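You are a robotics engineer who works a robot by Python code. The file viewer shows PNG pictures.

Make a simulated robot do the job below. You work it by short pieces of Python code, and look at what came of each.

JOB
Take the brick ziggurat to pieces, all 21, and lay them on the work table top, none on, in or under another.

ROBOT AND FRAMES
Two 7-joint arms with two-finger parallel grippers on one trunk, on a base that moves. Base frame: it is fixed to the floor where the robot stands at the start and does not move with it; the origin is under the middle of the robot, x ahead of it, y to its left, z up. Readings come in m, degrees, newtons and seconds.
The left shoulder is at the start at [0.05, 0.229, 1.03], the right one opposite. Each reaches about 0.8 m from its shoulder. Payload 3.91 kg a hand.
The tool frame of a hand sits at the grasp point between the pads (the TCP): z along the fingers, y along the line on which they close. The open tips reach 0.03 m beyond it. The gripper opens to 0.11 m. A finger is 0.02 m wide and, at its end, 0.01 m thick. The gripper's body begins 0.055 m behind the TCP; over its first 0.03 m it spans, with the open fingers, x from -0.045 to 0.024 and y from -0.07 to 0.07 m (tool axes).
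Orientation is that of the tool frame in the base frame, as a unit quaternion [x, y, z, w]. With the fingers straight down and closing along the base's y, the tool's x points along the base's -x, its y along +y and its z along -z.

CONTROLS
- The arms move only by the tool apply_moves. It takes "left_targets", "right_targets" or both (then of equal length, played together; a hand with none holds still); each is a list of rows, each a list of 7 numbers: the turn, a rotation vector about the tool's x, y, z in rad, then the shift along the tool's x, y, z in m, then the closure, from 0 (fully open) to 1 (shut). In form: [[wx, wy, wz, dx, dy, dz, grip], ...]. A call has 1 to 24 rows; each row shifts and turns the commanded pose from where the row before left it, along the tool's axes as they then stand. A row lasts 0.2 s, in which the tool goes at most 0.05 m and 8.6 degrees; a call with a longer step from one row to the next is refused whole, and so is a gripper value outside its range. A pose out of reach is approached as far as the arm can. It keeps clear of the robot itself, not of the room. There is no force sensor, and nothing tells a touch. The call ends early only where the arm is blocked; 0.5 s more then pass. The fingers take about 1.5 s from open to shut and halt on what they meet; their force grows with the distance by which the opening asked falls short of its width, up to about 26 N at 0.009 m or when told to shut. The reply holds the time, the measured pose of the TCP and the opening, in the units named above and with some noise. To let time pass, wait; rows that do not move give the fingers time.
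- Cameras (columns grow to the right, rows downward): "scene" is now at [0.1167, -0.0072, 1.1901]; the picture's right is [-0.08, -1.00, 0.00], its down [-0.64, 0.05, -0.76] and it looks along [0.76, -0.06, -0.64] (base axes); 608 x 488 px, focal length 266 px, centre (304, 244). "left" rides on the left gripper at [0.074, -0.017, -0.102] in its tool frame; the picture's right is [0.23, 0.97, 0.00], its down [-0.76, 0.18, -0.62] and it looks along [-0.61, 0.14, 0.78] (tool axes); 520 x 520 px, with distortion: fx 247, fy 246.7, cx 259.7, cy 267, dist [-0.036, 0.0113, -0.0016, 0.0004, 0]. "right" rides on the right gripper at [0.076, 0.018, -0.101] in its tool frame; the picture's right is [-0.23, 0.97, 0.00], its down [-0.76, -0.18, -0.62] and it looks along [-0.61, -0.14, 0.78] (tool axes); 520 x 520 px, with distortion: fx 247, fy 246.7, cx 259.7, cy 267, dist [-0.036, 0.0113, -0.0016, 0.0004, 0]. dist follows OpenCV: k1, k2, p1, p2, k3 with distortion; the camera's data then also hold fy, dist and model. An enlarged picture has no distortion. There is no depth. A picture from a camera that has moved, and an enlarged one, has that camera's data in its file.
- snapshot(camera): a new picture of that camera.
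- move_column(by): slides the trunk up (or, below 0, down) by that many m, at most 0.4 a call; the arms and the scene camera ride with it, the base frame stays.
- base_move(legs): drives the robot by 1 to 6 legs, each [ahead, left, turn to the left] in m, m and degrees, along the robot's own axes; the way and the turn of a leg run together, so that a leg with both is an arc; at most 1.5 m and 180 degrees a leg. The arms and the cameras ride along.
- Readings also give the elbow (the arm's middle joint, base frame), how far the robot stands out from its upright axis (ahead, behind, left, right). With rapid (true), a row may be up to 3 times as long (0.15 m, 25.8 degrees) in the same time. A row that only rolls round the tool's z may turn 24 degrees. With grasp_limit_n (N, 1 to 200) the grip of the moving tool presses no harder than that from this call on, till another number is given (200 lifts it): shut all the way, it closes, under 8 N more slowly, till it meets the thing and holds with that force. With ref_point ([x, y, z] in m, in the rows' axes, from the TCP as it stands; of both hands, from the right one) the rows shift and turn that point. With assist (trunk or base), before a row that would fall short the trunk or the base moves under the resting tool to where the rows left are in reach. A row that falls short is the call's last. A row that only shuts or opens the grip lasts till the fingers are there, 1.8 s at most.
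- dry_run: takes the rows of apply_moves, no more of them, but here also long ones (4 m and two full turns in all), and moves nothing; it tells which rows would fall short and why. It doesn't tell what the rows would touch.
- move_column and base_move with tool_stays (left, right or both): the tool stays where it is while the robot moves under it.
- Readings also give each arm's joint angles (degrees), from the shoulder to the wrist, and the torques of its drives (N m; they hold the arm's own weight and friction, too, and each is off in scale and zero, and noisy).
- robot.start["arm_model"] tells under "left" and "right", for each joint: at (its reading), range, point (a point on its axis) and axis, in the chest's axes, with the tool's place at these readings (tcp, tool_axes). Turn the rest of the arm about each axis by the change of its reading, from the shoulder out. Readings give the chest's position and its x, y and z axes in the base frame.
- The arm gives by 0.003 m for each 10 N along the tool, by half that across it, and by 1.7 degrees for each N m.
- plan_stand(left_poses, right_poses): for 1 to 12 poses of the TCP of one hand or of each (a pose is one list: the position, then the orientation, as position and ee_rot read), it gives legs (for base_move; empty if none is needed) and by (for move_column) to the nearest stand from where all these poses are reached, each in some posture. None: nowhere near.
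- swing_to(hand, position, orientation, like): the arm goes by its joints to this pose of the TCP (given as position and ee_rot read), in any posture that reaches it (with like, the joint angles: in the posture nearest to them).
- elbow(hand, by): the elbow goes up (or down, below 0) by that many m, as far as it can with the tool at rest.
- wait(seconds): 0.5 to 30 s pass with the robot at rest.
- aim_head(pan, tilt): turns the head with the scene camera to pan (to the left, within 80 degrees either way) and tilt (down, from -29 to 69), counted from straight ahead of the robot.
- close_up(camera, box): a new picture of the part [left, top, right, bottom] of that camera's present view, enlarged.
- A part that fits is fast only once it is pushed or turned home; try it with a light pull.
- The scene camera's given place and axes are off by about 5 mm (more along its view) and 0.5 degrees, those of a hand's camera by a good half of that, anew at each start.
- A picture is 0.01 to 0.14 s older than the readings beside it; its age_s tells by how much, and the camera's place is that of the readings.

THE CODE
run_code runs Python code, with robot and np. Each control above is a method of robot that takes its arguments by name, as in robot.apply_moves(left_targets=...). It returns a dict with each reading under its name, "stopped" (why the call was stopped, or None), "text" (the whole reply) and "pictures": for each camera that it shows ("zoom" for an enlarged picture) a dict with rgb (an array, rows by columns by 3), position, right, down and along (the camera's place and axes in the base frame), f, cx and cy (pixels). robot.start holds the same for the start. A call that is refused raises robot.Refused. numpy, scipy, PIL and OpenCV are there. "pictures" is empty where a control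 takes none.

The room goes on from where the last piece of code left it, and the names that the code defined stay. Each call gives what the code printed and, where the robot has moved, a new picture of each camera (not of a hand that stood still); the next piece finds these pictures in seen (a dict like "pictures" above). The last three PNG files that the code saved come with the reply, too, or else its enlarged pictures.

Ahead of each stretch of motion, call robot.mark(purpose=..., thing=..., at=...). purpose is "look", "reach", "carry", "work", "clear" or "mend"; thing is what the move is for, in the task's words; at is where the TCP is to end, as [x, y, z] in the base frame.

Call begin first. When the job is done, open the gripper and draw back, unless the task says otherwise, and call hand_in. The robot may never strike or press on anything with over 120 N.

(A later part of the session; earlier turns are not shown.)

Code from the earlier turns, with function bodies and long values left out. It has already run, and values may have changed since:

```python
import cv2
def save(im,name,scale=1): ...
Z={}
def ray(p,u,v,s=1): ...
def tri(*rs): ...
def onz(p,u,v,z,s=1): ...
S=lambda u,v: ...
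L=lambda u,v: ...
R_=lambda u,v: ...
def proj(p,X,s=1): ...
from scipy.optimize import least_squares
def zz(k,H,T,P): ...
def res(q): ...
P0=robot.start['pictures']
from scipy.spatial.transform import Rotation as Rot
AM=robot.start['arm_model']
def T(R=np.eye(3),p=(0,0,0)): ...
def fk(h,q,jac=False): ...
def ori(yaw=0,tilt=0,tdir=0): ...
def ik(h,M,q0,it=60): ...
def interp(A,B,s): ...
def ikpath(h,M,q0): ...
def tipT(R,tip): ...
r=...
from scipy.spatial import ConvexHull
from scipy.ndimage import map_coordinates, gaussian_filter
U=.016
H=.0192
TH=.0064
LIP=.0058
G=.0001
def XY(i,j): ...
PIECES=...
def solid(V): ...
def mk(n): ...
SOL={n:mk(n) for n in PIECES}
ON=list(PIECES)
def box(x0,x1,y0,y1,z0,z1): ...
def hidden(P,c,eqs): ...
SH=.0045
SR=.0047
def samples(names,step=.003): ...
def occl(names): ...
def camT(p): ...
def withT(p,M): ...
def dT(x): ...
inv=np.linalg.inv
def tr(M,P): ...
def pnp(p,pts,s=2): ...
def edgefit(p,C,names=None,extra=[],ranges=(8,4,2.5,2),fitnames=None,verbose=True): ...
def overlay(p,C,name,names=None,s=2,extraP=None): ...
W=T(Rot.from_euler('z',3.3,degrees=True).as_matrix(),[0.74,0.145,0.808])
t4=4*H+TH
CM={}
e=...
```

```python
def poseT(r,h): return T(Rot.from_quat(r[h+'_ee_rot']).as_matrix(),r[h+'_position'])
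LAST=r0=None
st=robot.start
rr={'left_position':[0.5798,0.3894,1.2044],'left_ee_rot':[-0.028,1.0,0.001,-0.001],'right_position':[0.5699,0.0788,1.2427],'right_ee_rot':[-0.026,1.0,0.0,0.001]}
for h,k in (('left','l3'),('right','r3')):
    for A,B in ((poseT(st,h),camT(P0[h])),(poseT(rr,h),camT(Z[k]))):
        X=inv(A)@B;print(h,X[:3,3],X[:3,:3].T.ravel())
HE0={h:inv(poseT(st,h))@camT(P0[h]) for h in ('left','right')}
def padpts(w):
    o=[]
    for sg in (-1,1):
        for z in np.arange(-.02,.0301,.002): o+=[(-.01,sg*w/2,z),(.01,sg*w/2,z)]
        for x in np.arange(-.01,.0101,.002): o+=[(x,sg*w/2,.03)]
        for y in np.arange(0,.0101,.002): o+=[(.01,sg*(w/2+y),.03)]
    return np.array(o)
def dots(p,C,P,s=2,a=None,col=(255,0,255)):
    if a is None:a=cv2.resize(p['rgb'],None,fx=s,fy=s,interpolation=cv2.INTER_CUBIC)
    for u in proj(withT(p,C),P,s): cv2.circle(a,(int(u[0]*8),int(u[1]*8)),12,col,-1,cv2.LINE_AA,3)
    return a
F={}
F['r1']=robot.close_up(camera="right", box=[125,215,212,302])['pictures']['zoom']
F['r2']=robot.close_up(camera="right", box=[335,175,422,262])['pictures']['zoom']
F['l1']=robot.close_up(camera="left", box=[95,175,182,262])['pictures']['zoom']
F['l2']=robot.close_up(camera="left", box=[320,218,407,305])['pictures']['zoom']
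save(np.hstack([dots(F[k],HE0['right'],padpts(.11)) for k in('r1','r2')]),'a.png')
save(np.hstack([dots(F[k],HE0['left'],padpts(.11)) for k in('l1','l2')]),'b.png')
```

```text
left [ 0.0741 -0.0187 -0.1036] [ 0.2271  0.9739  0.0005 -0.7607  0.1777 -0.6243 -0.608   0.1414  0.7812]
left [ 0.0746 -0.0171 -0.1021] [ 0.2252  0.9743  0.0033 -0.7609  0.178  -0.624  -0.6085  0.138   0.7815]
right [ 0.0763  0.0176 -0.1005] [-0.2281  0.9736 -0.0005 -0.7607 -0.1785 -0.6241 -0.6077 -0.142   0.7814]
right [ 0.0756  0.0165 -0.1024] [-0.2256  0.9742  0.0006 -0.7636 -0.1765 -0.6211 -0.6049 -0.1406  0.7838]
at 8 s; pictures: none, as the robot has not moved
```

View /workdir/runs/start0/a.png

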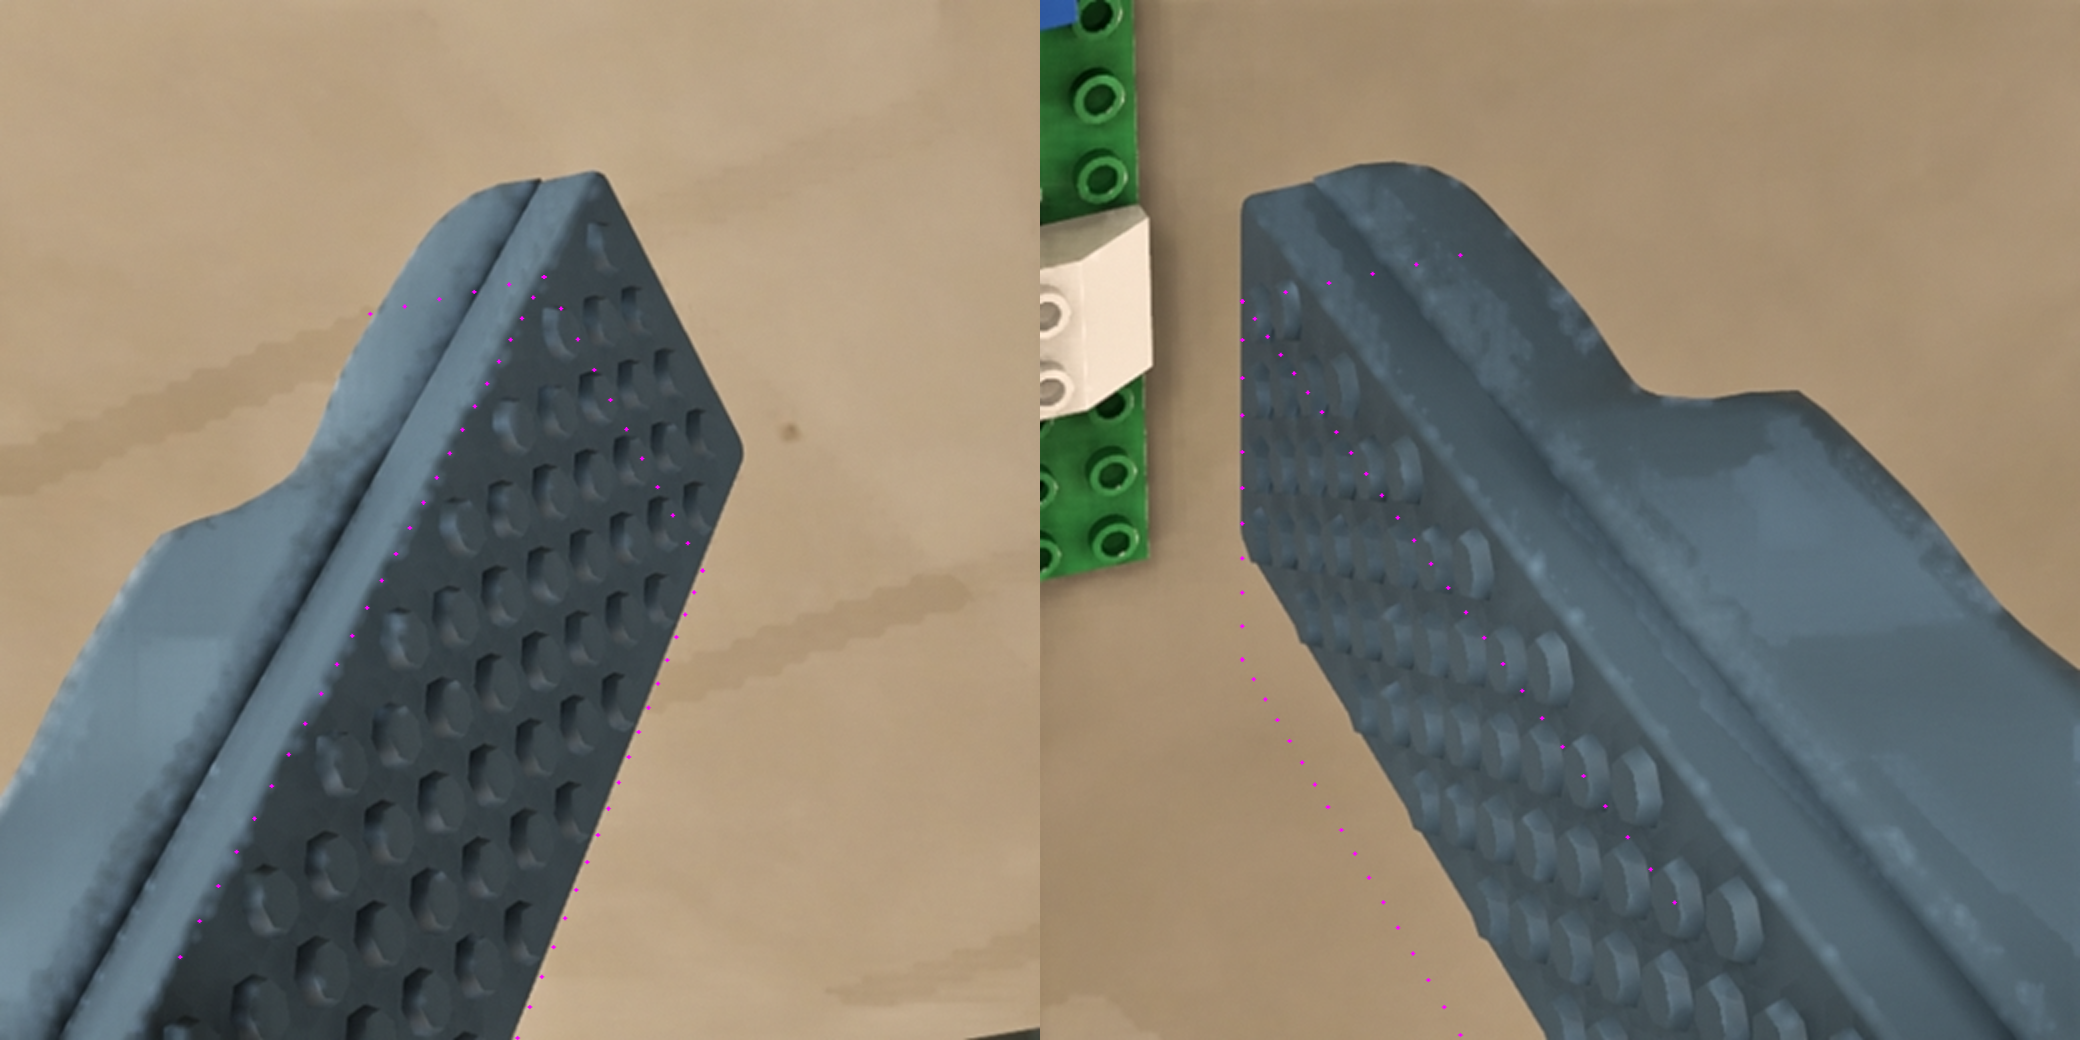

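View /workdir/runs/start0/b.png

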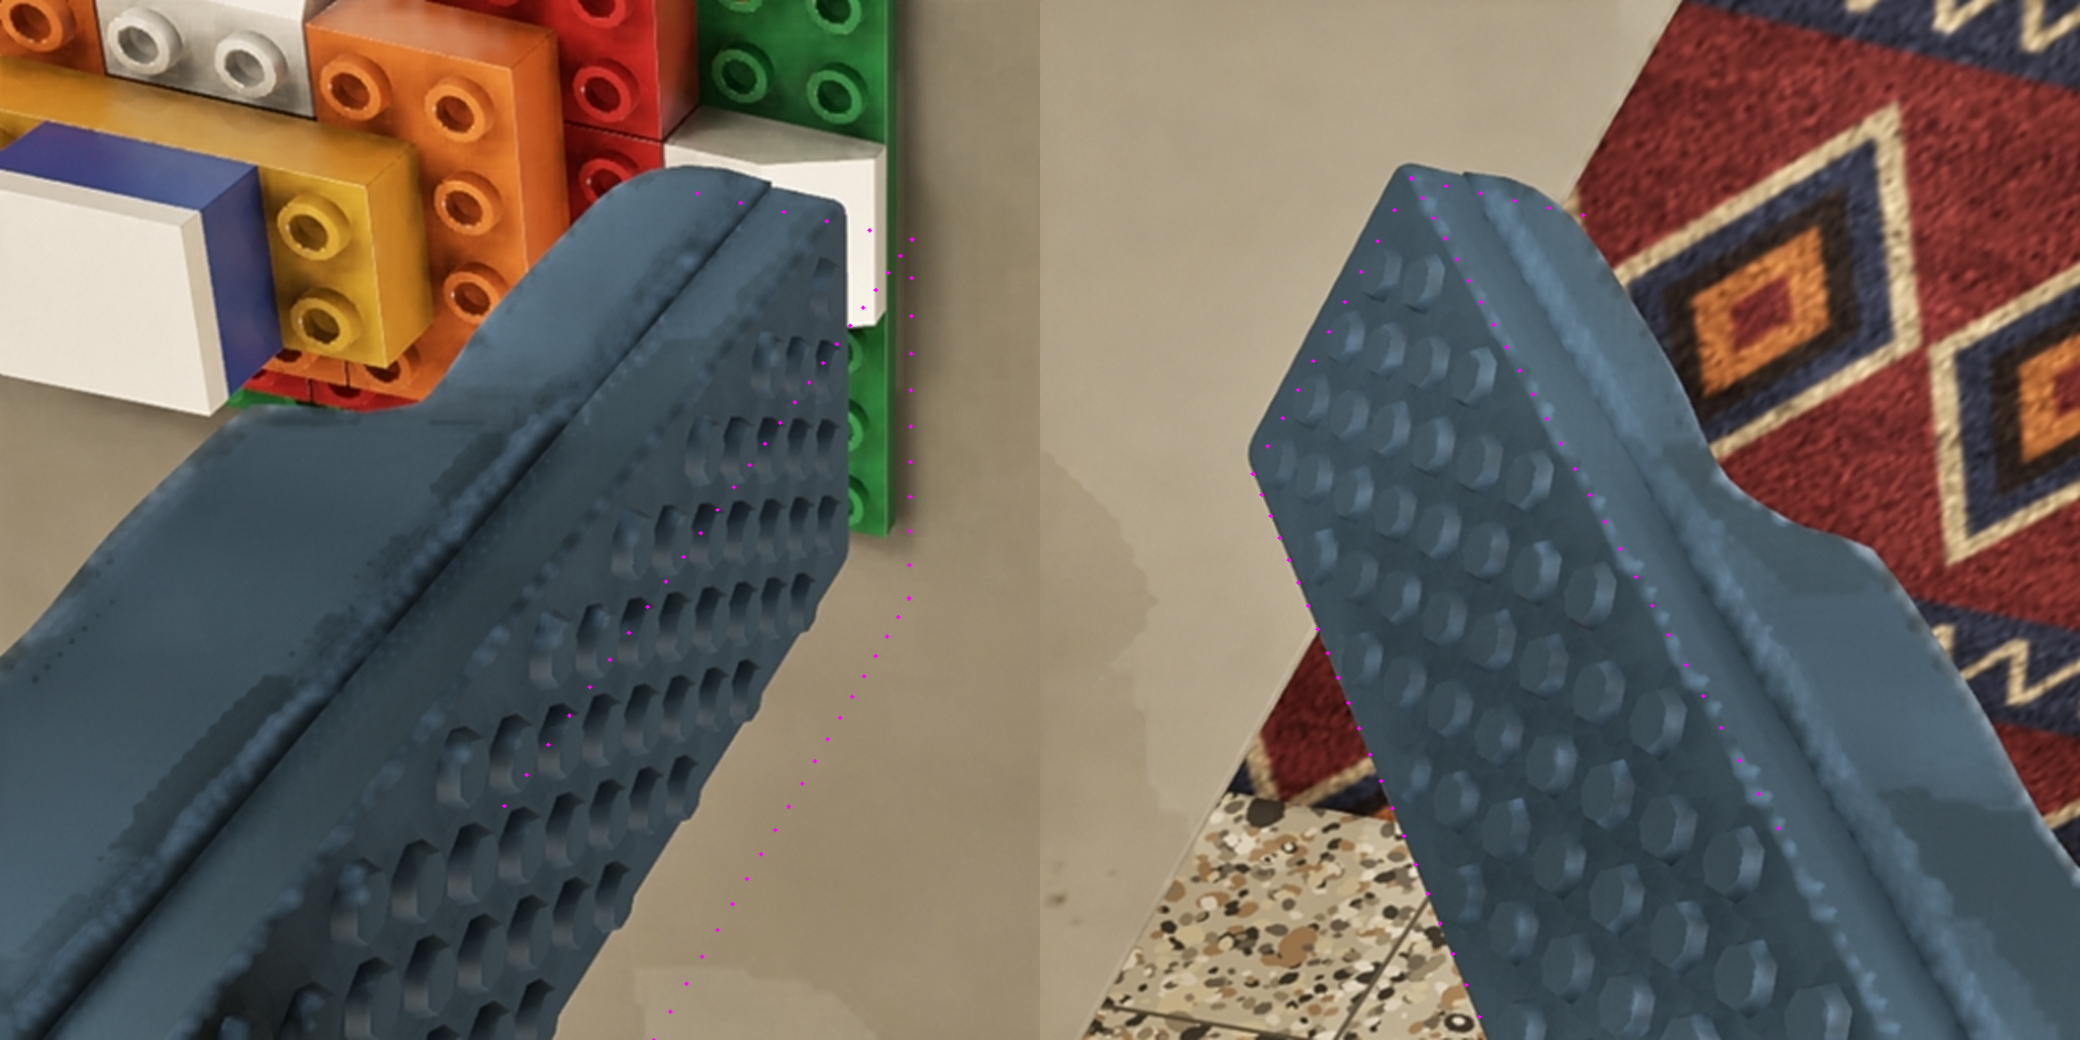

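```python
FL={'right':[('r1',-1,'tip',[(604,176),(741,442)]),('r1',-1,'far',[(742,463),(513,1040)]),('r1',-1,'top',[(543,181),(590,172)]),
 ('r2',1,'tip',[(201,210),(201,535)]),('r2',1,'far',[(232,592),(500,1025)]),('r2',1,'top',[(212,195),(272,182)])],
 'left':[('l1',-1,'tip',[(847,218),(848,545)]),('l1',-1,'far',[(846,557),(556,1010)]),('l1',-1,'top',[(772,186),(836,200)]),
 ('l2',1,'tip',[(357,172),(211,443)]),('l2',1,'far',[(210,467),(447,1035)]),('l2',1,'top',[(377,164),(423,174)])]}
HEG={'left':T(HE0['left'][:3,:3],[.074,-.0172,-.1022]),'right':T(HE0['right'][:3,:3],[.076,.0177,-.1012])}
def fres(h,X,e,hx,lst,w=.11):
    out=[]
    for k,sg,kind,pts in lst:
        y=sg*(w/2+e)
        A,B={'tip':([-hx,y,.03],[hx,y,.03]),'far':([-hx,y,.03],[-hx,y,0]),'top':([hx,y,.03],[hx,y+sg*.003,.03])}[kind]
        a,b=proj(withT(F[k],X),np.array([A,B]),2);t=(b-a)/np.linalg.norm(b-a)
        out+=[(u[0]-a[0])*t[1]-(u[1]-a[1])*t[0] for u in pts]
    return np.array(out)
def fun(x):
    o=[]
    for i,h in enumerate(('left','right')):
        d=x[6*i:6*i+6];o+=[fres(h,HEG[h]@dT(d),x[12],x[13],FL[h])/2,d[:3]/.003,d[3:]/.004]
    return np.concatenate(o+[[(x[12]-.0005)/.0005,(x[13]-.01)/.0005]])
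o=least_squares(fun,np.r_[np.zeros(13),.01],x_scale=1e-3);print(o.x,o.fun.round(1))
HE={h:HEG[h]@dT(o.x[6*i:6*i+6]) for i,h in enumerate(('left','right'))}
for h in HE: print(h,HE[h][:3,3])
for h,k in (('left','l3'),('right','r3')):
    Wk=camT(Z[k])@inv(HEG[h])@HE[h]@inv(CM[k]);print(k,Wk[:3,3],Rot.from_matrix(Wk[:3,:3]).as_euler('xyz',degrees=True))
W=T(Rot.from_euler('z',3.35,degrees=True).as_matrix(),[0.742,0.1445,0.803])
CH=T(Rot.from_euler('z',3.12,degrees=True).as_matrix(),[0.218,0.109,1.1295])
def MT(R,tip): return W@tipT(R,tip)
def ikel(h,M,q0,ez):
    Mc=inv(CH)@M;rg=np.array(AM[h]['range'])
    def f(q):
        Fk,_,pts,_=fk(h,q,True)
        return np.r_[(Fk[:3,3]-Mc[:3,3])*1000,Rot.from_matrix(Fk[:3,:3].T@Mc[:3,:3]).as_rotvec()*300,(pts[3][2]+CH[2,3]-ez)*10]
    o=least_squares(f,q0,bounds=(rg[:,0]+3,rg[:,1]-3));return o.x,np.abs(o.fun[:6]).max(),tr(CH,fk(h,o.x,True)[2][3])
for ez in (.95,1.0,1.05,1.1):
    print(ez,*[np.round(a,2) for a in ikel('left',MT(ori(90,80,90),[.016,0,.06]),[40,20,-30,80,105,-70,110],ez)])
    print(ez,*[np.round(a,2) for a in ikel('left',MT(ori(90,55,90),[-.01,.13,.17]),[40,20,-30,80,105,-70,110],ez+.06)])
```

```text
[ 0.0008  0.002   0.0019  0.0032 -0.0023 -0.0033 -0.0016  0.0058 -0.0044 -0.0017  0.     -0.0002  0.0003  0.0096] [-0.8 -0.6 -0.7 -0.8  0.5  0.5 -0.7  0.2 -0.7  0.2  0.3  0.3  0.3  0.7  0.6  0.8 -0.6 -0.8  0.2 -0.1  0.3  0.1 -0.5  0.1  0.  -0.1 -0.3  0.1  0.
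  0.  -0.5  1.9 -1.5 -0.4  0.  -0.1 -0.5 -0.7]
left [ 0.0715 -0.0158 -0.1019]
right [ 0.0746  0.0157 -0.1083]
l3 [0.7434 0.1428 0.805 ] [-0.0356  0.3514  3.2494]
r3 [0.7449 0.144  0.8047] [0.0358 0.2653 3.4425]
0.95 [ 48.92  26.23 -57.38  63.07 135.36 -60.6   87.5 ] 0.0 [0.47 0.47 0.95]
0.95 [ 55.66  43.62 -41.89  86.08 110.29 -80.09 121.77] 0.0 [0.45 0.56 1.01]
1.0 [ 61.23  30.2  -82.6   63.08 161.   -54.29  75.49] 0.0 [0.49 0.49 1.  ]
1.0 [ 68.44  50.3  -63.42  86.08 123.48 -69.99 116.48] 0.0 [0.44 0.58 1.06]
1.05 [ 61.23  30.2  -82.6   63.08 161.   -54.29  75.49] 0.0 [0.49 0.49 1.  ]
1.05 [ 84.19  52.91 -86.98  86.09 137.38 -62.04 109.09] 0.0 [0.44 0.59 1.11]
1.1 [ 61.23  30.2  -82.6   63.08 161.   -54.28  75.49] 0.01 [0.49 0.49 1.  ]
1.1 [ 100.39   51.33 -110.91   86.09  153.32  -56.13   99.16] 0.0 [0.45 0.58 1.16]
at 8 s; pictures: none, as the robot has not moved
```

```python
W=T(Rot.from_euler('z',3.35,degrees=True).as_matrix(),[0.7435,0.1437,0.805])
M=MT(ori(90,60,90),[0.0,.13,.17])
q,e,el=ikel('left',M,[55,40,-45,85,110,-75,120],1.02);print(q,e,el)
robot.mark(purpose="reach",thing="blue brick under the top tile",at=MT(ori(90,80,90),[.016,0,.06])[:3,3].tolist())
r=robot.swing_to(hand='left',position=M[:3,3].tolist(),orientation=Rot.from_matrix(M[:3,:3]).as_quat().tolist(),like=q.tolist());print(r['text'])
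cmd={'left':M}
```

```text
[ 58.3446  44.7659 -47.6558  81.8084 118.3822 -75.883  115.8394] 4.996003610813204e-13 [0.4472 0.5589 1.02  ]
t: 12.0
left_position: [0.7351, 0.2994, 0.9902]
left_ee_rot: [0.631, -0.594, 0.365, 0.341]
left_width: 0.1102
left_joint angles: [57.0, 43.9, -45.0, 82.1, 116.6, -76.9, 116.8]
left_joint torques: [11.13, 1.94, 5.06, 1.6, 0.55, 0.36, -0.05]
left_elbow: [0.4456, 0.5551, 1.0117]
right_position: [0.5695, 0.0796, 1.2437]
right_ee_rot: [-0.027, 1.0, 0.0, -0.001]
right_width: 0.1098
right_joint angles: [122.7, 19.0, -72.6, 88.9, -56.2, 115.4, -97.3]
right_joint torques: [8.28, 0.98, 6.01, -3.64, -0.01, -0.07, -0.01]
right_elbow: [0.5326, -0.1851, 1.2984]
trunk travel left (down, up): [-0.35, 0.153]
robot x, y, heading: [0.2202, 0.1125, 3.0]
stands out: [0.596, 0.295, 0.506, 0.378]
chest position: [0.2173, 0.1093, 1.128]
chest axes: [[0.9985, 0.0544, 0.0001], [-0.0544, 0.9985, 0.0], [-0.0001, 0.0, 1.0]]
head pan, tilt: [-4.7, 40.1]
at 12 s; pictures: scene, left
```

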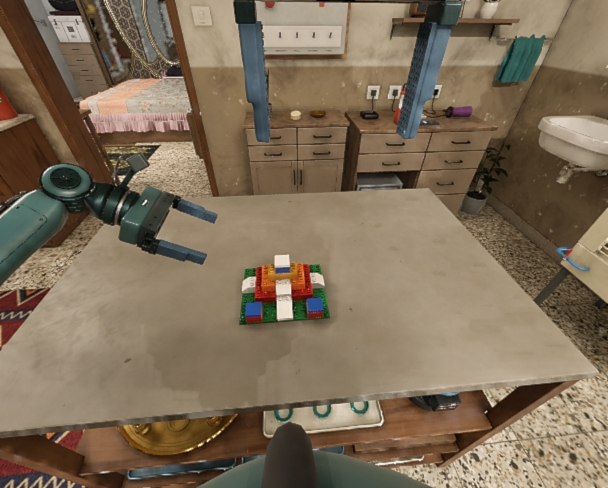

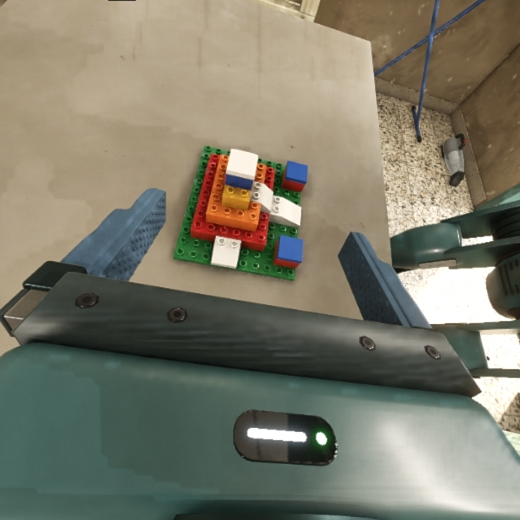

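```python
def toolT(p,h): return camT(p)@inv(HEG[h])
def zoomfit(h,pts=None,names=None,margin=8,ranges=(10,5,3,2),show=None,W0=None,extra=[],fitnames=None,verbose=True):
    names=names or ON
    p=robot.snapshot(camera=h)['pictures'][h]
    Cw=camT(p)@(inv(HEG[h])@HE[h] if h!='scene' else SE)
    C=inv(W if W0 is None else W0)@Cw
    V=np.vstack([SOL[n]['V'] for n in names]) if pts is None else np.array(pts)
    uv=proj(withT(p,C),V);hh,ww=p['rgb'].shape[:2]
    b=[max(0,uv[:,0].min()-margin),max(0,uv[:,1].min()-margin),min(ww,uv[:,0].max()+margin),min(hh,uv[:,1].max()+margin)]
    z=robot.close_up(camera=h,box=[int(x) for x in b])['pictures']['zoom']
    # zoom axes equal the camera's
    ex=list(extra)
    for g in ('left','right'):
        if g in NOW: ex+=[np.c_[s['eq'][:,:3]@Mx[:3,:3].T,s['eq'][:,3]-(s['eq'][:,:3]@Mx[:3,:3].T)@Mx[:3,3]] for Mx in [inv(W)@NOW[g]] for s in handsolids(g,WID[g],.0015,cam=(g!=h))]
    C=edgefit(z,C,names,extra=ex,ranges=ranges,fitnames=fitnames,verbose=verbose)
    Wk=Cw@inv(C)
    if verbose: print(h,'model at',Wk[:3,3],Rot.from_matrix(Wk[:3,:3]).as_euler('xyz',degrees=True).round(2))
    if show: overlay(z,C,show,names)
    return z,C,Wk
def handsolids(h,w,m=0,cam=True):
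    o=[]
    for sg in(-1,1):
        for (t,z0,z1,hx) in ((.010,0,.03+m,.01),(.0145,-.055,0+m,.0105)):
            a,b=sorted([sg*(w/2-m),sg*(w/2+t+m)]);o.append(box(-hx-m,hx+m,a,b,z0,z1))
    o.append(box(-.022,.024+m,-.07-m,.07+m,-.066,-.055+m))
    if cam: o+=[box(-.045-m,.024+m,-.072-m,.072+m,-.105,-.066+m),box(-.04,.04,-.04,.04,-.23,-.10)]
    return o
SE=inv(camT(Z['s3']))@W@CM['s3']
NOW={'left':toolT(seen['left'],'left')};WID={'left':.11,'right':.11}
print(NOW['left']-cmd['left'])
CAL=[]
z,C,Wk=zoomfit('left',show='b.png');CAL.append(('left',toolT(z,'left'),edgefit.last,C))
a=robot.close_up(camera='scene',box=[20,135,230,300])['pictures']['zoom']
Cs=inv(NOW['left'])@camT(a)@SE
pts=np.array([[x,0,zz_] for x in np.arange(-.06,.121,.02) for zz_ in np.arange(-.24,.041,.02)])
im=dots(a,Cs,pts);im=dots(a,Cs,padpts(.11),a=im,col=(0,255,0));im=dots(a,Cs,[HE['left'][:3,3]],a=im,col=(255,255,0));save(im,'a.png')
```

```text
[[ 0.0005  0.0002  0.0044 -0.0006]
 [ 0.0012 -0.0041 -0.0004  0.0001]
 [ 0.0007 -0.0017  0.0011  0.0008]
 [ 0.      0.      0.      0.    ]]
edges 900 of 932 med 0.25
left model at [0.7453 0.1426 0.8058] [-0.21  0.06  3.53]
at 12 s; pictures: b.png, a.png
```

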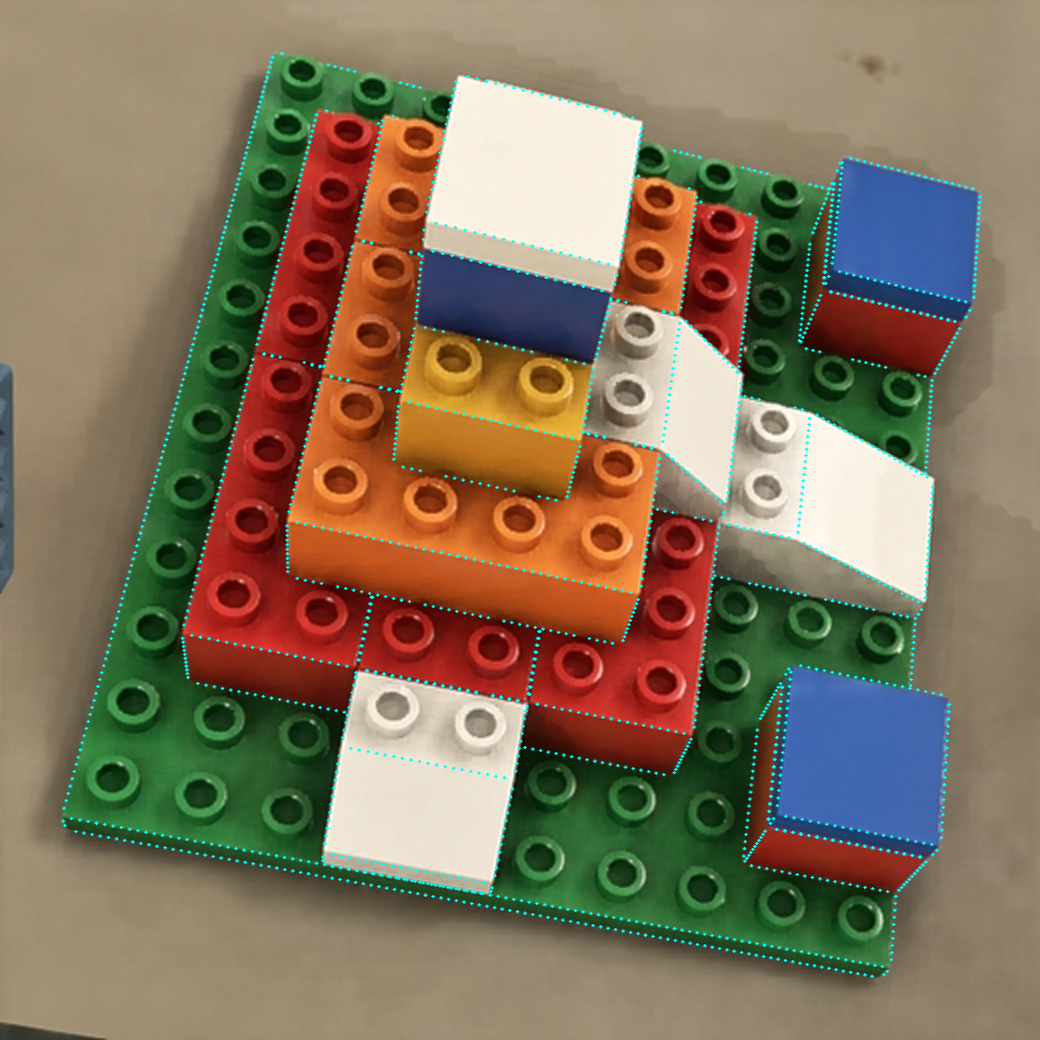

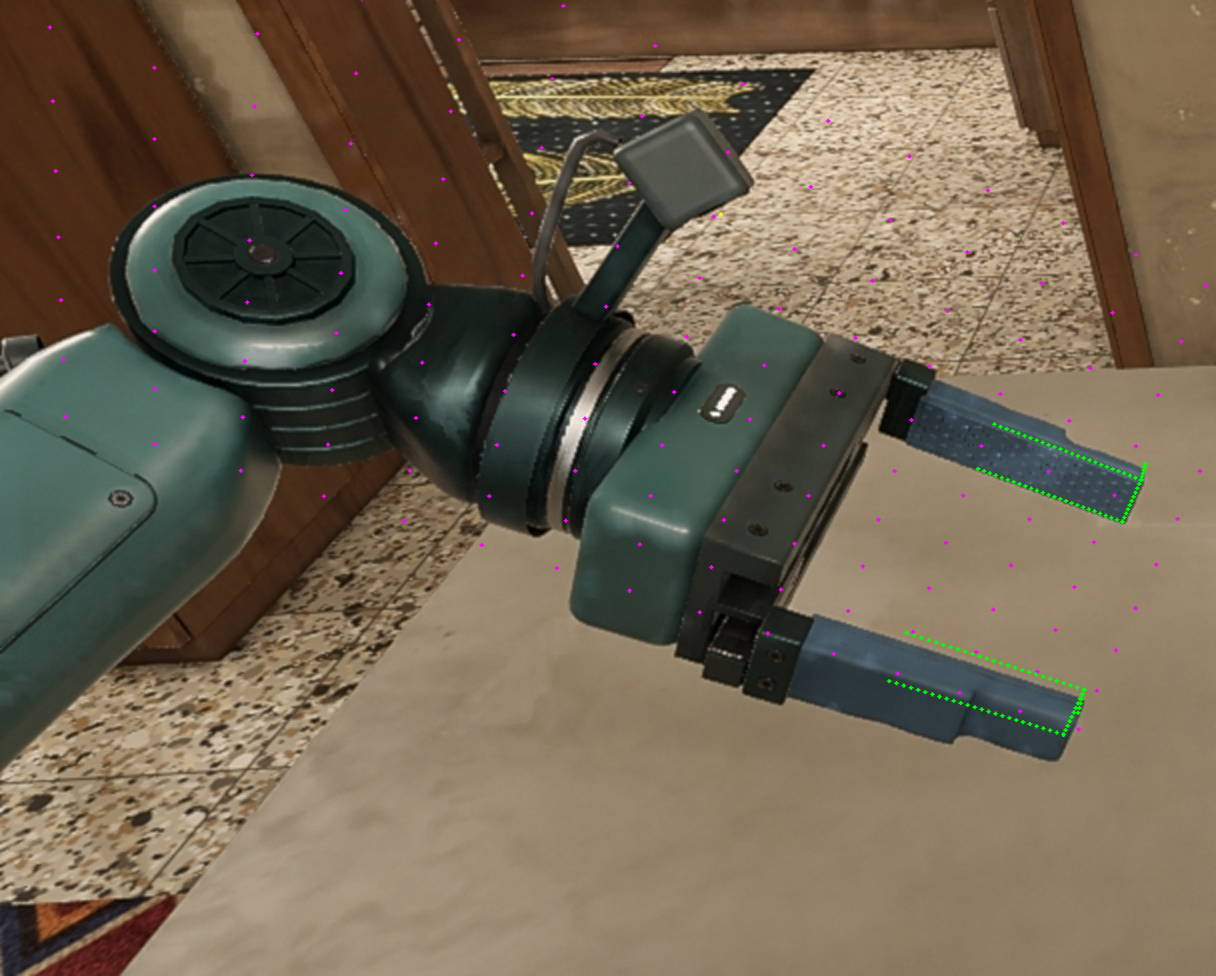

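```python
W=T(Rot.from_euler('z',3.42,degrees=True).as_matrix(),[0.7445,0.1432,0.8053])
def handgeo(h,w):
    o=[]
    for sg in(-1,1):
        for (t,z0,z1,hx) in ((.010,0,.03,.01),(.0145,-.045,0,.0105),(.016,-.056,-.044,.014)):
            a,b=sorted([sg*w/2,sg*(w/2+t)]);o.append(box(-hx,hx,a,b,z0,z1))
    o+=[box(-.024,.024,-.07,.07,-.075,-.055),box(-.045,.026,-.072,.072,-.108,-.075),box(-.043,.043,-.043,.043,-.24,-.108)]
    c=box(-.022,.022,-.018,.018,-.036,.001);o.append(solid(tr(HEG[h],c['V'])))
    return o
def surf(s,step=.004):
    P=[s['V']]
    for a,b in s['ed']:
        k=int(np.linalg.norm(b-a)/step)+1;P.append(a+(b-a)*((np.arange(k)+.5)/k)[:,None])
    return np.vstack(P)
_hg={}
def HG(h,w):
    k=(h,round(w,3))
    if k not in _hg:
        g=handgeo(h,k[1]);_hg[k]=(g,np.vstack([surf(s) for s in g]))
    return _hg[k]
def sdist(P,sol): return min((P@s['eq'][:,:3].T+s['eq'][:,3]).max(1).min() for s in sol)
def hh_clear(ML,wl,MR,wr):
    gl,pl=HG('left',wl);gr,pr=HG('right',wr);X=inv(ML)@MR
    return min(sdist(tr(X,pr),gl),sdist(tr(inv(X),pl),gr))
_ss={}
def piecepts(n):
    if n not in _ss:
        an=np.arange(8)*np.pi/4;ring=np.c_[SR*np.cos(an),SR*np.sin(an),0*an+SH]
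        _ss[n]=np.vstack([surf(SOL[n],.003)]+[s+ring for s in SOL[n]['studs']])
    return _ss[n]
LAID={}
def hm_clear(h,M,w,skip=()):
    g,p=HG(h,w);out=[]
    for n,Wn in [(n,W) for n in ON]+list(LAID.items()):
        if n in skip: continue
        X=inv(Wn)@M
        if n!='plate' and np.linalg.norm(X[:3,3]-SOL[n]['c'])>.25: continue
        out.append((min(sdist(tr(X,p),[SOL[n]]),sdist(tr(inv(X),piecepts(n)),g)),n))
    out.append((tr(inv(W)@M,p)[:,2].min()+TH,'table'))
    return min(out)
def dense(start,w0,wps):
    """wps: list of (pose,width,speed,blend). returns dense poses, widths, speeds"""
    Ps=[start]+[x[0] for x in wps];ws=[w0]+[x[1] for x in wps];vs=[x[2] for x in wps];bl=[0]+[x[3] if len(x)>3 else 0 for x in wps];bl[-1]=0
    def ln(A,B): return max(np.linalg.norm(A[:3,3]-B[:3,3]),0.28*Rot.from_matrix(A[:3,:3].T@B[:3,:3]).magnitude(),1e-5)
    Ls=[ln(Ps[i],Ps[i+1]) for i in range(len(wps))];out=[]
    for i in range(len(wps)):
        a=min(.5,bl[i]/Ls[i]);b=1-min(.5,bl[i+1]/Ls[i])
        for s in np.linspace(a,b,max(3,int(Ls[i]*(b-a)/.002))): out.append((interp(Ps[i],Ps[i+1],s),ws[i]+(ws[i+1]-ws[i])*min(1,s*1.4),vs[i]))
        if bl[i+1]>0:
            a2=min(.5,bl[i+1]/Ls[i+1]);A=interp(Ps[i],Ps[i+1],b);B=interp(Ps[i+1],Ps[i+2],a2)
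            wa=out[-1][1];wb=ws[i+1]+(ws[i+2]-ws[i+1])*min(1,a2*1.4)
            for s in np.linspace(0,1,16)[1:-1]: out.append((interp(interp(A,Ps[i+1],s),interp(Ps[i+1],B,s),s),wa+(wb-wa)*s,vs[i]+(vs[i+1]-vs[i])*s))
    ds=np.array([ln(out[i][0],out[i+1][0]) for i in range(len(out)-1)]);v=np.array([o[2] for o in out],float);acc=.45
    v[0]=min(v[0],.04);v[-1]=min(v[-1],.02)
    for i in range(len(ds)): v[i+1]=min(v[i+1],np.sqrt(v[i]**2+2*acc*ds[i]))
    for i in range(len(ds))[::-1]: v[i]=min(v[i],np.sqrt(v[i+1]**2+2*acc*ds[i]))
    t=np.r_[0,np.cumsum(ds*2/(v[1:]+v[:-1]))]
    return out,t
def resample(d,n):
    out,t=d;res=[]
    for x in np.arange(1,n+1)/n*t[-1]:
        i=min(np.searchsorted(t,x,side='right')-1,len(t)-2);s=(x-t[i])/(t[i+1]-t[i])
        res.append((interp(out[i][0],out[i+1][0],min(s,1)),out[i][1]+(out[i+1][1]-out[i][1])*min(s,1)))
    return res
CW={'left':.11,'right':.11}
def plan(sync=True,delay={},**paths):
    D={h:dense(cmd[h],CW[h],p) for h,p in paths.items()};N={h:max(1,int(np.ceil(d[1][-1]/.2))) for h,d in D.items()}
    n=max(N[h]+delay.get(h,0) for h in N);out={}
    for h in D:
        k=delay.get(h,0);s=[(cmd[h],CW[h])]*k+resample(D[h],n-k if sync else N[h]);out[h]=s+[s[-1]]*(n-len(s))
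    return out
def torows(h,seq,A=None):
    A=cmd[h] if A is None else A;rows=[]
    for M,w in seq:
        X=inv(A)@M;rows.append([*Rot.from_matrix(X[:3,:3]).as_rotvec(),*X[:3,3],float(np.clip(1-w/.11,0,1))]);A=M
    return [[float(v) for v in r_] for r_ in rows]
def check(pl,skip={},dry=True):
    n=len(next(iter(pl.values())));rep=[]
    cur=lambda h,i:(pl[h][i] if h in pl else (cmd[h],CW[h]))
    wd=lambda h,i:(cur(h,i)[1] if cur(h,i)[1]>1e-6 else WID[h])
    print('rows',n,'hand-hand',min((round(hh_clear(cur('left',i)[0],wd('left',i),cur('right',i)[0],wd('right',i)),4),i) for i in range(n)))
    for h in pl:
        c=min((hm_clear(h,pl[h][i][0],wd(h,i),skip.get(h,())),i) for i in range(n));print(h,'clear',round(c[0][0],4),c[0][1],'row',c[1])
    if dry:
        k=np.unique(np.linspace(0,n-1,min(n,24)).round().astype(int))
        print(robot.dry_run(**{h+'_targets':torows(h,[pl[h][i] for i in k]) for h in pl})['text'])
LOG=[]
def play(pl,quiet=False,**kw):
    global RD
    n=len(next(iter(pl.values())));nc=int(np.ceil(n/24));cuts=np.linspace(0,n,nc+1).round().astype(int)
    for a,b in zip(cuts[:-1],cuts[1:]):
        RD=robot.apply_moves(**{h+'_targets':torows(h,pl[h][a:b]) for h in pl},**kw);LOG.append({k:v for k,v in RD.items() if k!='pictures'})
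        for h in pl: cmd[h],CW[h]=pl[h][b-1]
        for h in ('left','right'):
            WID[h]=RD[h+'_width'];NOW[h]=toolT(RD['pictures'][h],h) if h in RD['pictures'] else NOW.get(h)
        if RD['stopped']:
            print('STOPPED',RD['text']);raise RuntimeError('stopped')
    if not quiet: status(list(pl))
def status(hs=('left','right')):
    for h in hs:
        N=toolT(robot.snapshot(camera=h)['pictures'][h],h);NOW[h]=N;X=inv(W)@N;Xc=inv(W)@cmd[h]
        tip=tr(X,[0,0,.03]);print(h,'t',RD['t'],'tip mm',(tip*1000).round(1),'dev',((tip-tr(Xc,[0,0,.03]))*1000).round(1),'rot',np.degrees(Rot.from_matrix(X[:3,:3]@Xc[:3,:3].T).as_rotvec()).round(1),'w',RD[h+'_width'],'q',np.round(RD[h+'_joint angles']).astype(int),'elb z',round(RD[h+'_elbow'][2],2))
cmd['right']=toolT(robot.snapshot(camera='right')['pictures']['right'],'right');NOW['right']=cmd['right'].copy();print(cmd['right'])
HOLD1=MT(ori(90,80,90),[.016,-.006,.0595]);PULL1=MT(ori(0),[.016,0,4*H+.0012])
print(hh_clear(HOLD1,.032,PULL1,.032),hm_clear('left',HOLD1,.046,),hm_clear('right',PULL1,.046))
pl=plan(left=[(MT(ori(90,80,90),[.016,.075,.085]),.05,.18,.03),(MT(ori(90,80,90),[.016,.028,.0675]),.05,.08)],
        right=[(MT(ori(0),[.01,-.005,.17]),.05,.2,.04),(MT(ori(0),[.016,0,.105]),.046,.1)])
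check(pl)
```

```text
[[-0.9985 -0.0548 -0.0004  0.5701]
 [-0.0548  0.9985  0.0013  0.0786]
 [ 0.0004  0.0014 -1.      1.2441]
 [ 0.      0.      0.      1.    ]]
0.005999999999999879 (np.float64(0.006000512344668774), 'sU') (np.float64(0.007099999999999981), 'blue')
rows 12 hand-hand (np.float64(0.0227), 11)
left clear 0.0091 yel row 10
right clear 0.0218 tiW row 11
every row is in reach
at 12 s; pictures: scene
```

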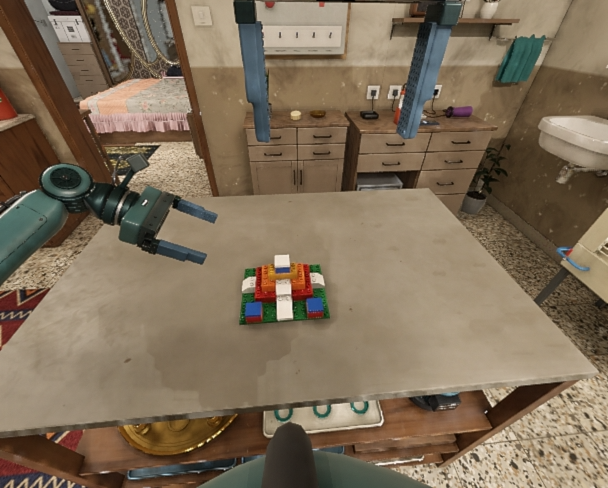

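```python
robot.mark(purpose="reach",thing="white top tile and the blue brick under it",at=PULL1[:3,3].tolist())
play(pl)
for h,f in (('left','a.png'),('right','b.png')):
    z,C,Wk=zoomfit(h,show=f);CAL.append((h,toolT(z,h),edgefit.last,C))
    print(h,'tip by sight',tr(C@inv(HE[h]),[0,0,.03])*1000)
```

```text
left t 14.8 tip mm [14.7 29.1 66.5] dev [-1.3  1.1 -1. ] rot [0.2 0.1 0.2] w 0.0498 q [ 44  25 -44  64 124 -68  93] elb z 0.93
right t 14.8 tip mm [ 15.1   1.5 103.6] dev [-0.9  1.5 -1.4] rot [ 0.1 -0.  -0. ] w 0.0462 q [  98    4 -105   62  -76   81 -124] elb z 1.17
edges 237 of 247 med 0.33
left model at [0.7448 0.1425 0.8044] [-0.19  0.04  3.34]
left tip by sight [14.2726 29.627  67.5323]
edges 912 of 938 med 0.32
right model at [0.7467 0.1449 0.8038] [0.08 0.15 3.38]
right tip by sight [ 12.6114   0.0852 105.0885]
at 15 s; pictures: scene, right, left, a.png, b.png
```

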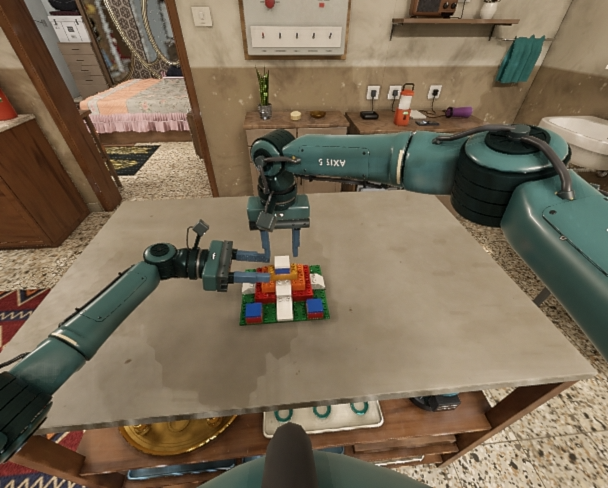

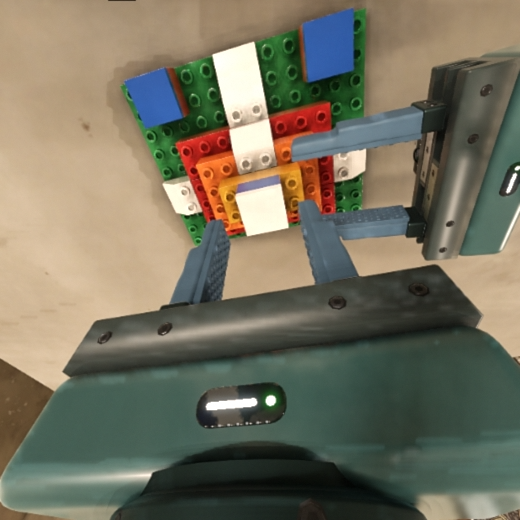

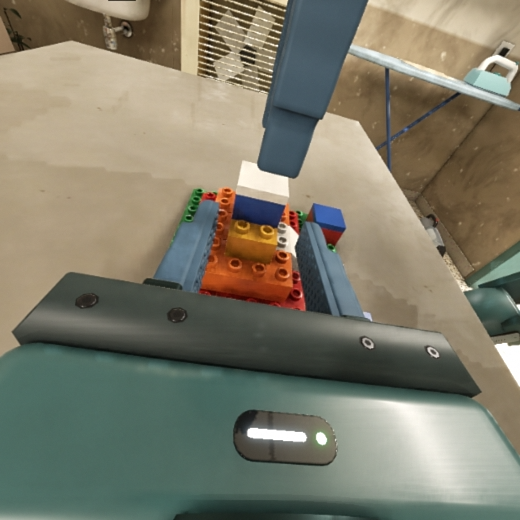

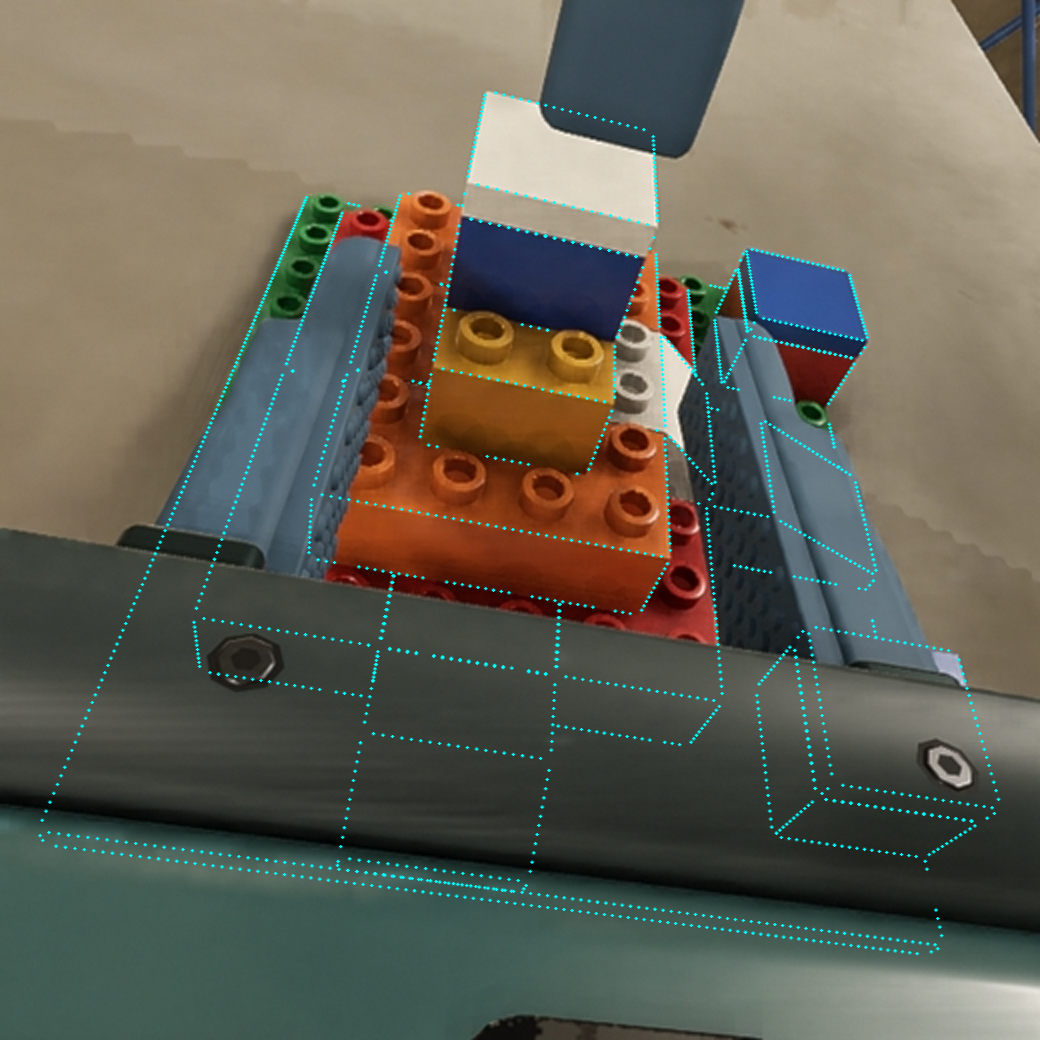

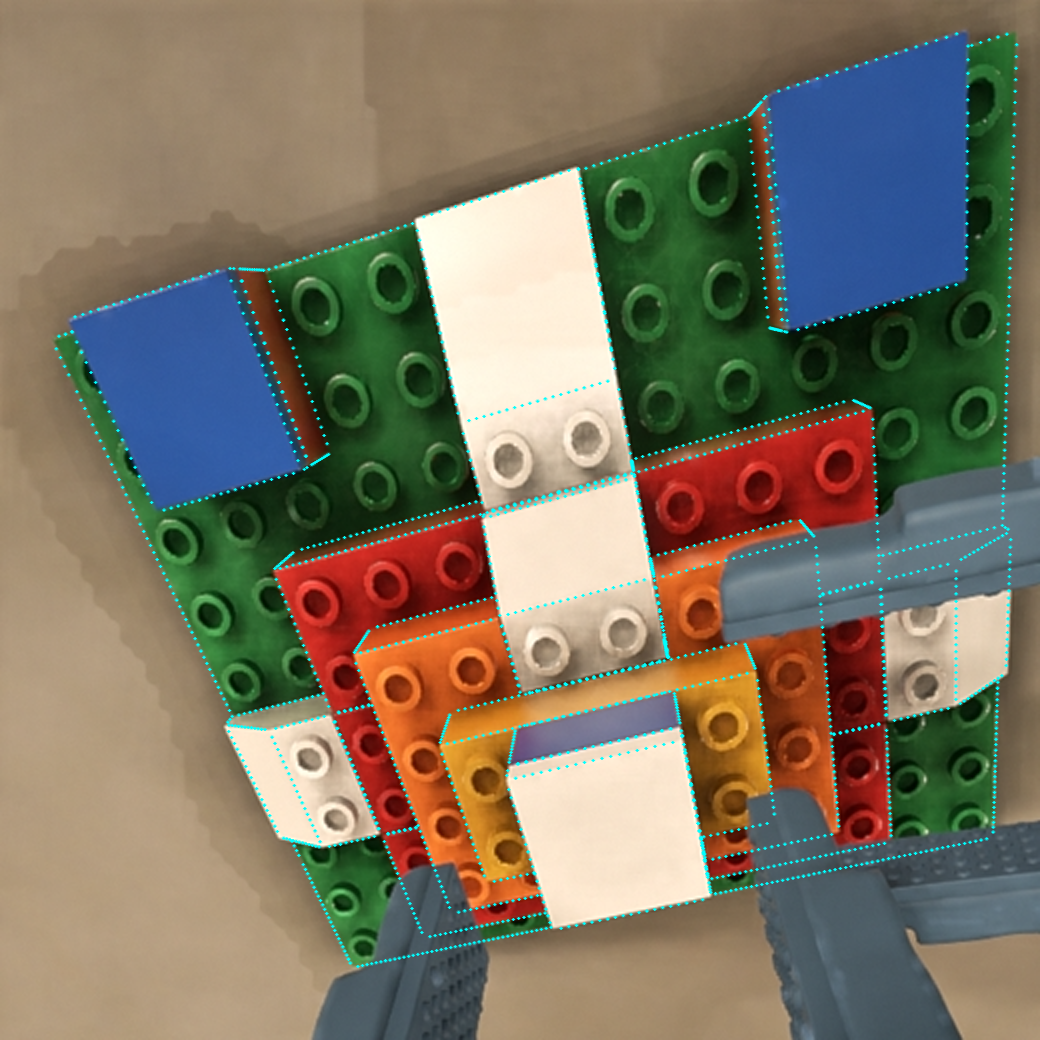

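```python
SIGHT={h:CAL[i][3]@inv(HE[h]) for h,i in(('left',1),('right',2))};CC={'left':CAL[1][3],'right':CAL[2][3]}
z,CC['scene'],Wk=zoomfit('scene')
def zoomat(cam,C,P,margin=6):
    p=robot.snapshot(camera=cam)['pictures'][cam];uv=proj(withT(p,C),np.array(P))
    b=[uv[:,0].min()-margin,uv[:,1].min()-margin,uv[:,0].max()+margin,uv[:,1].max()+margin]
    b=np.clip(b,0,[p['rgb'].shape[1],p['rgb'].shape[0]]*2)
    return robot.close_up(camera=cam,box=[int(x) for x in b])['pictures']['zoom']
def tipbox(w):
    o=[]
    for sg in(-1,1):
        a,b=sorted([sg*w/2,sg*(w/2+.01)]);o.append(surf(box(-.01,.01,a,b,.01,.03),.002))
    return np.vstack(o)
for cam,f in (('scene','a.png'),('left','b.png'),('right','c.png')):
    PL=tr(SIGHT['left'],tipbox(WID['left']));PR=tr(SIGHT['right'],tipbox(WID['right']))
    z=zoomat(cam,CC[cam],np.vstack([PL,PR]));F[cam+'_h1']=z
    save(dots(z,CC[cam],PR,a=dots(z,CC[cam],PL,col=(0,255,0))),f)
```

```text
edges 909 of 949 med 0.31
scene model at [0.7434 0.1437 0.8054] [-0.04  0.02  3.34]
at 15 s; pictures: a.png, b.png, c.png
```

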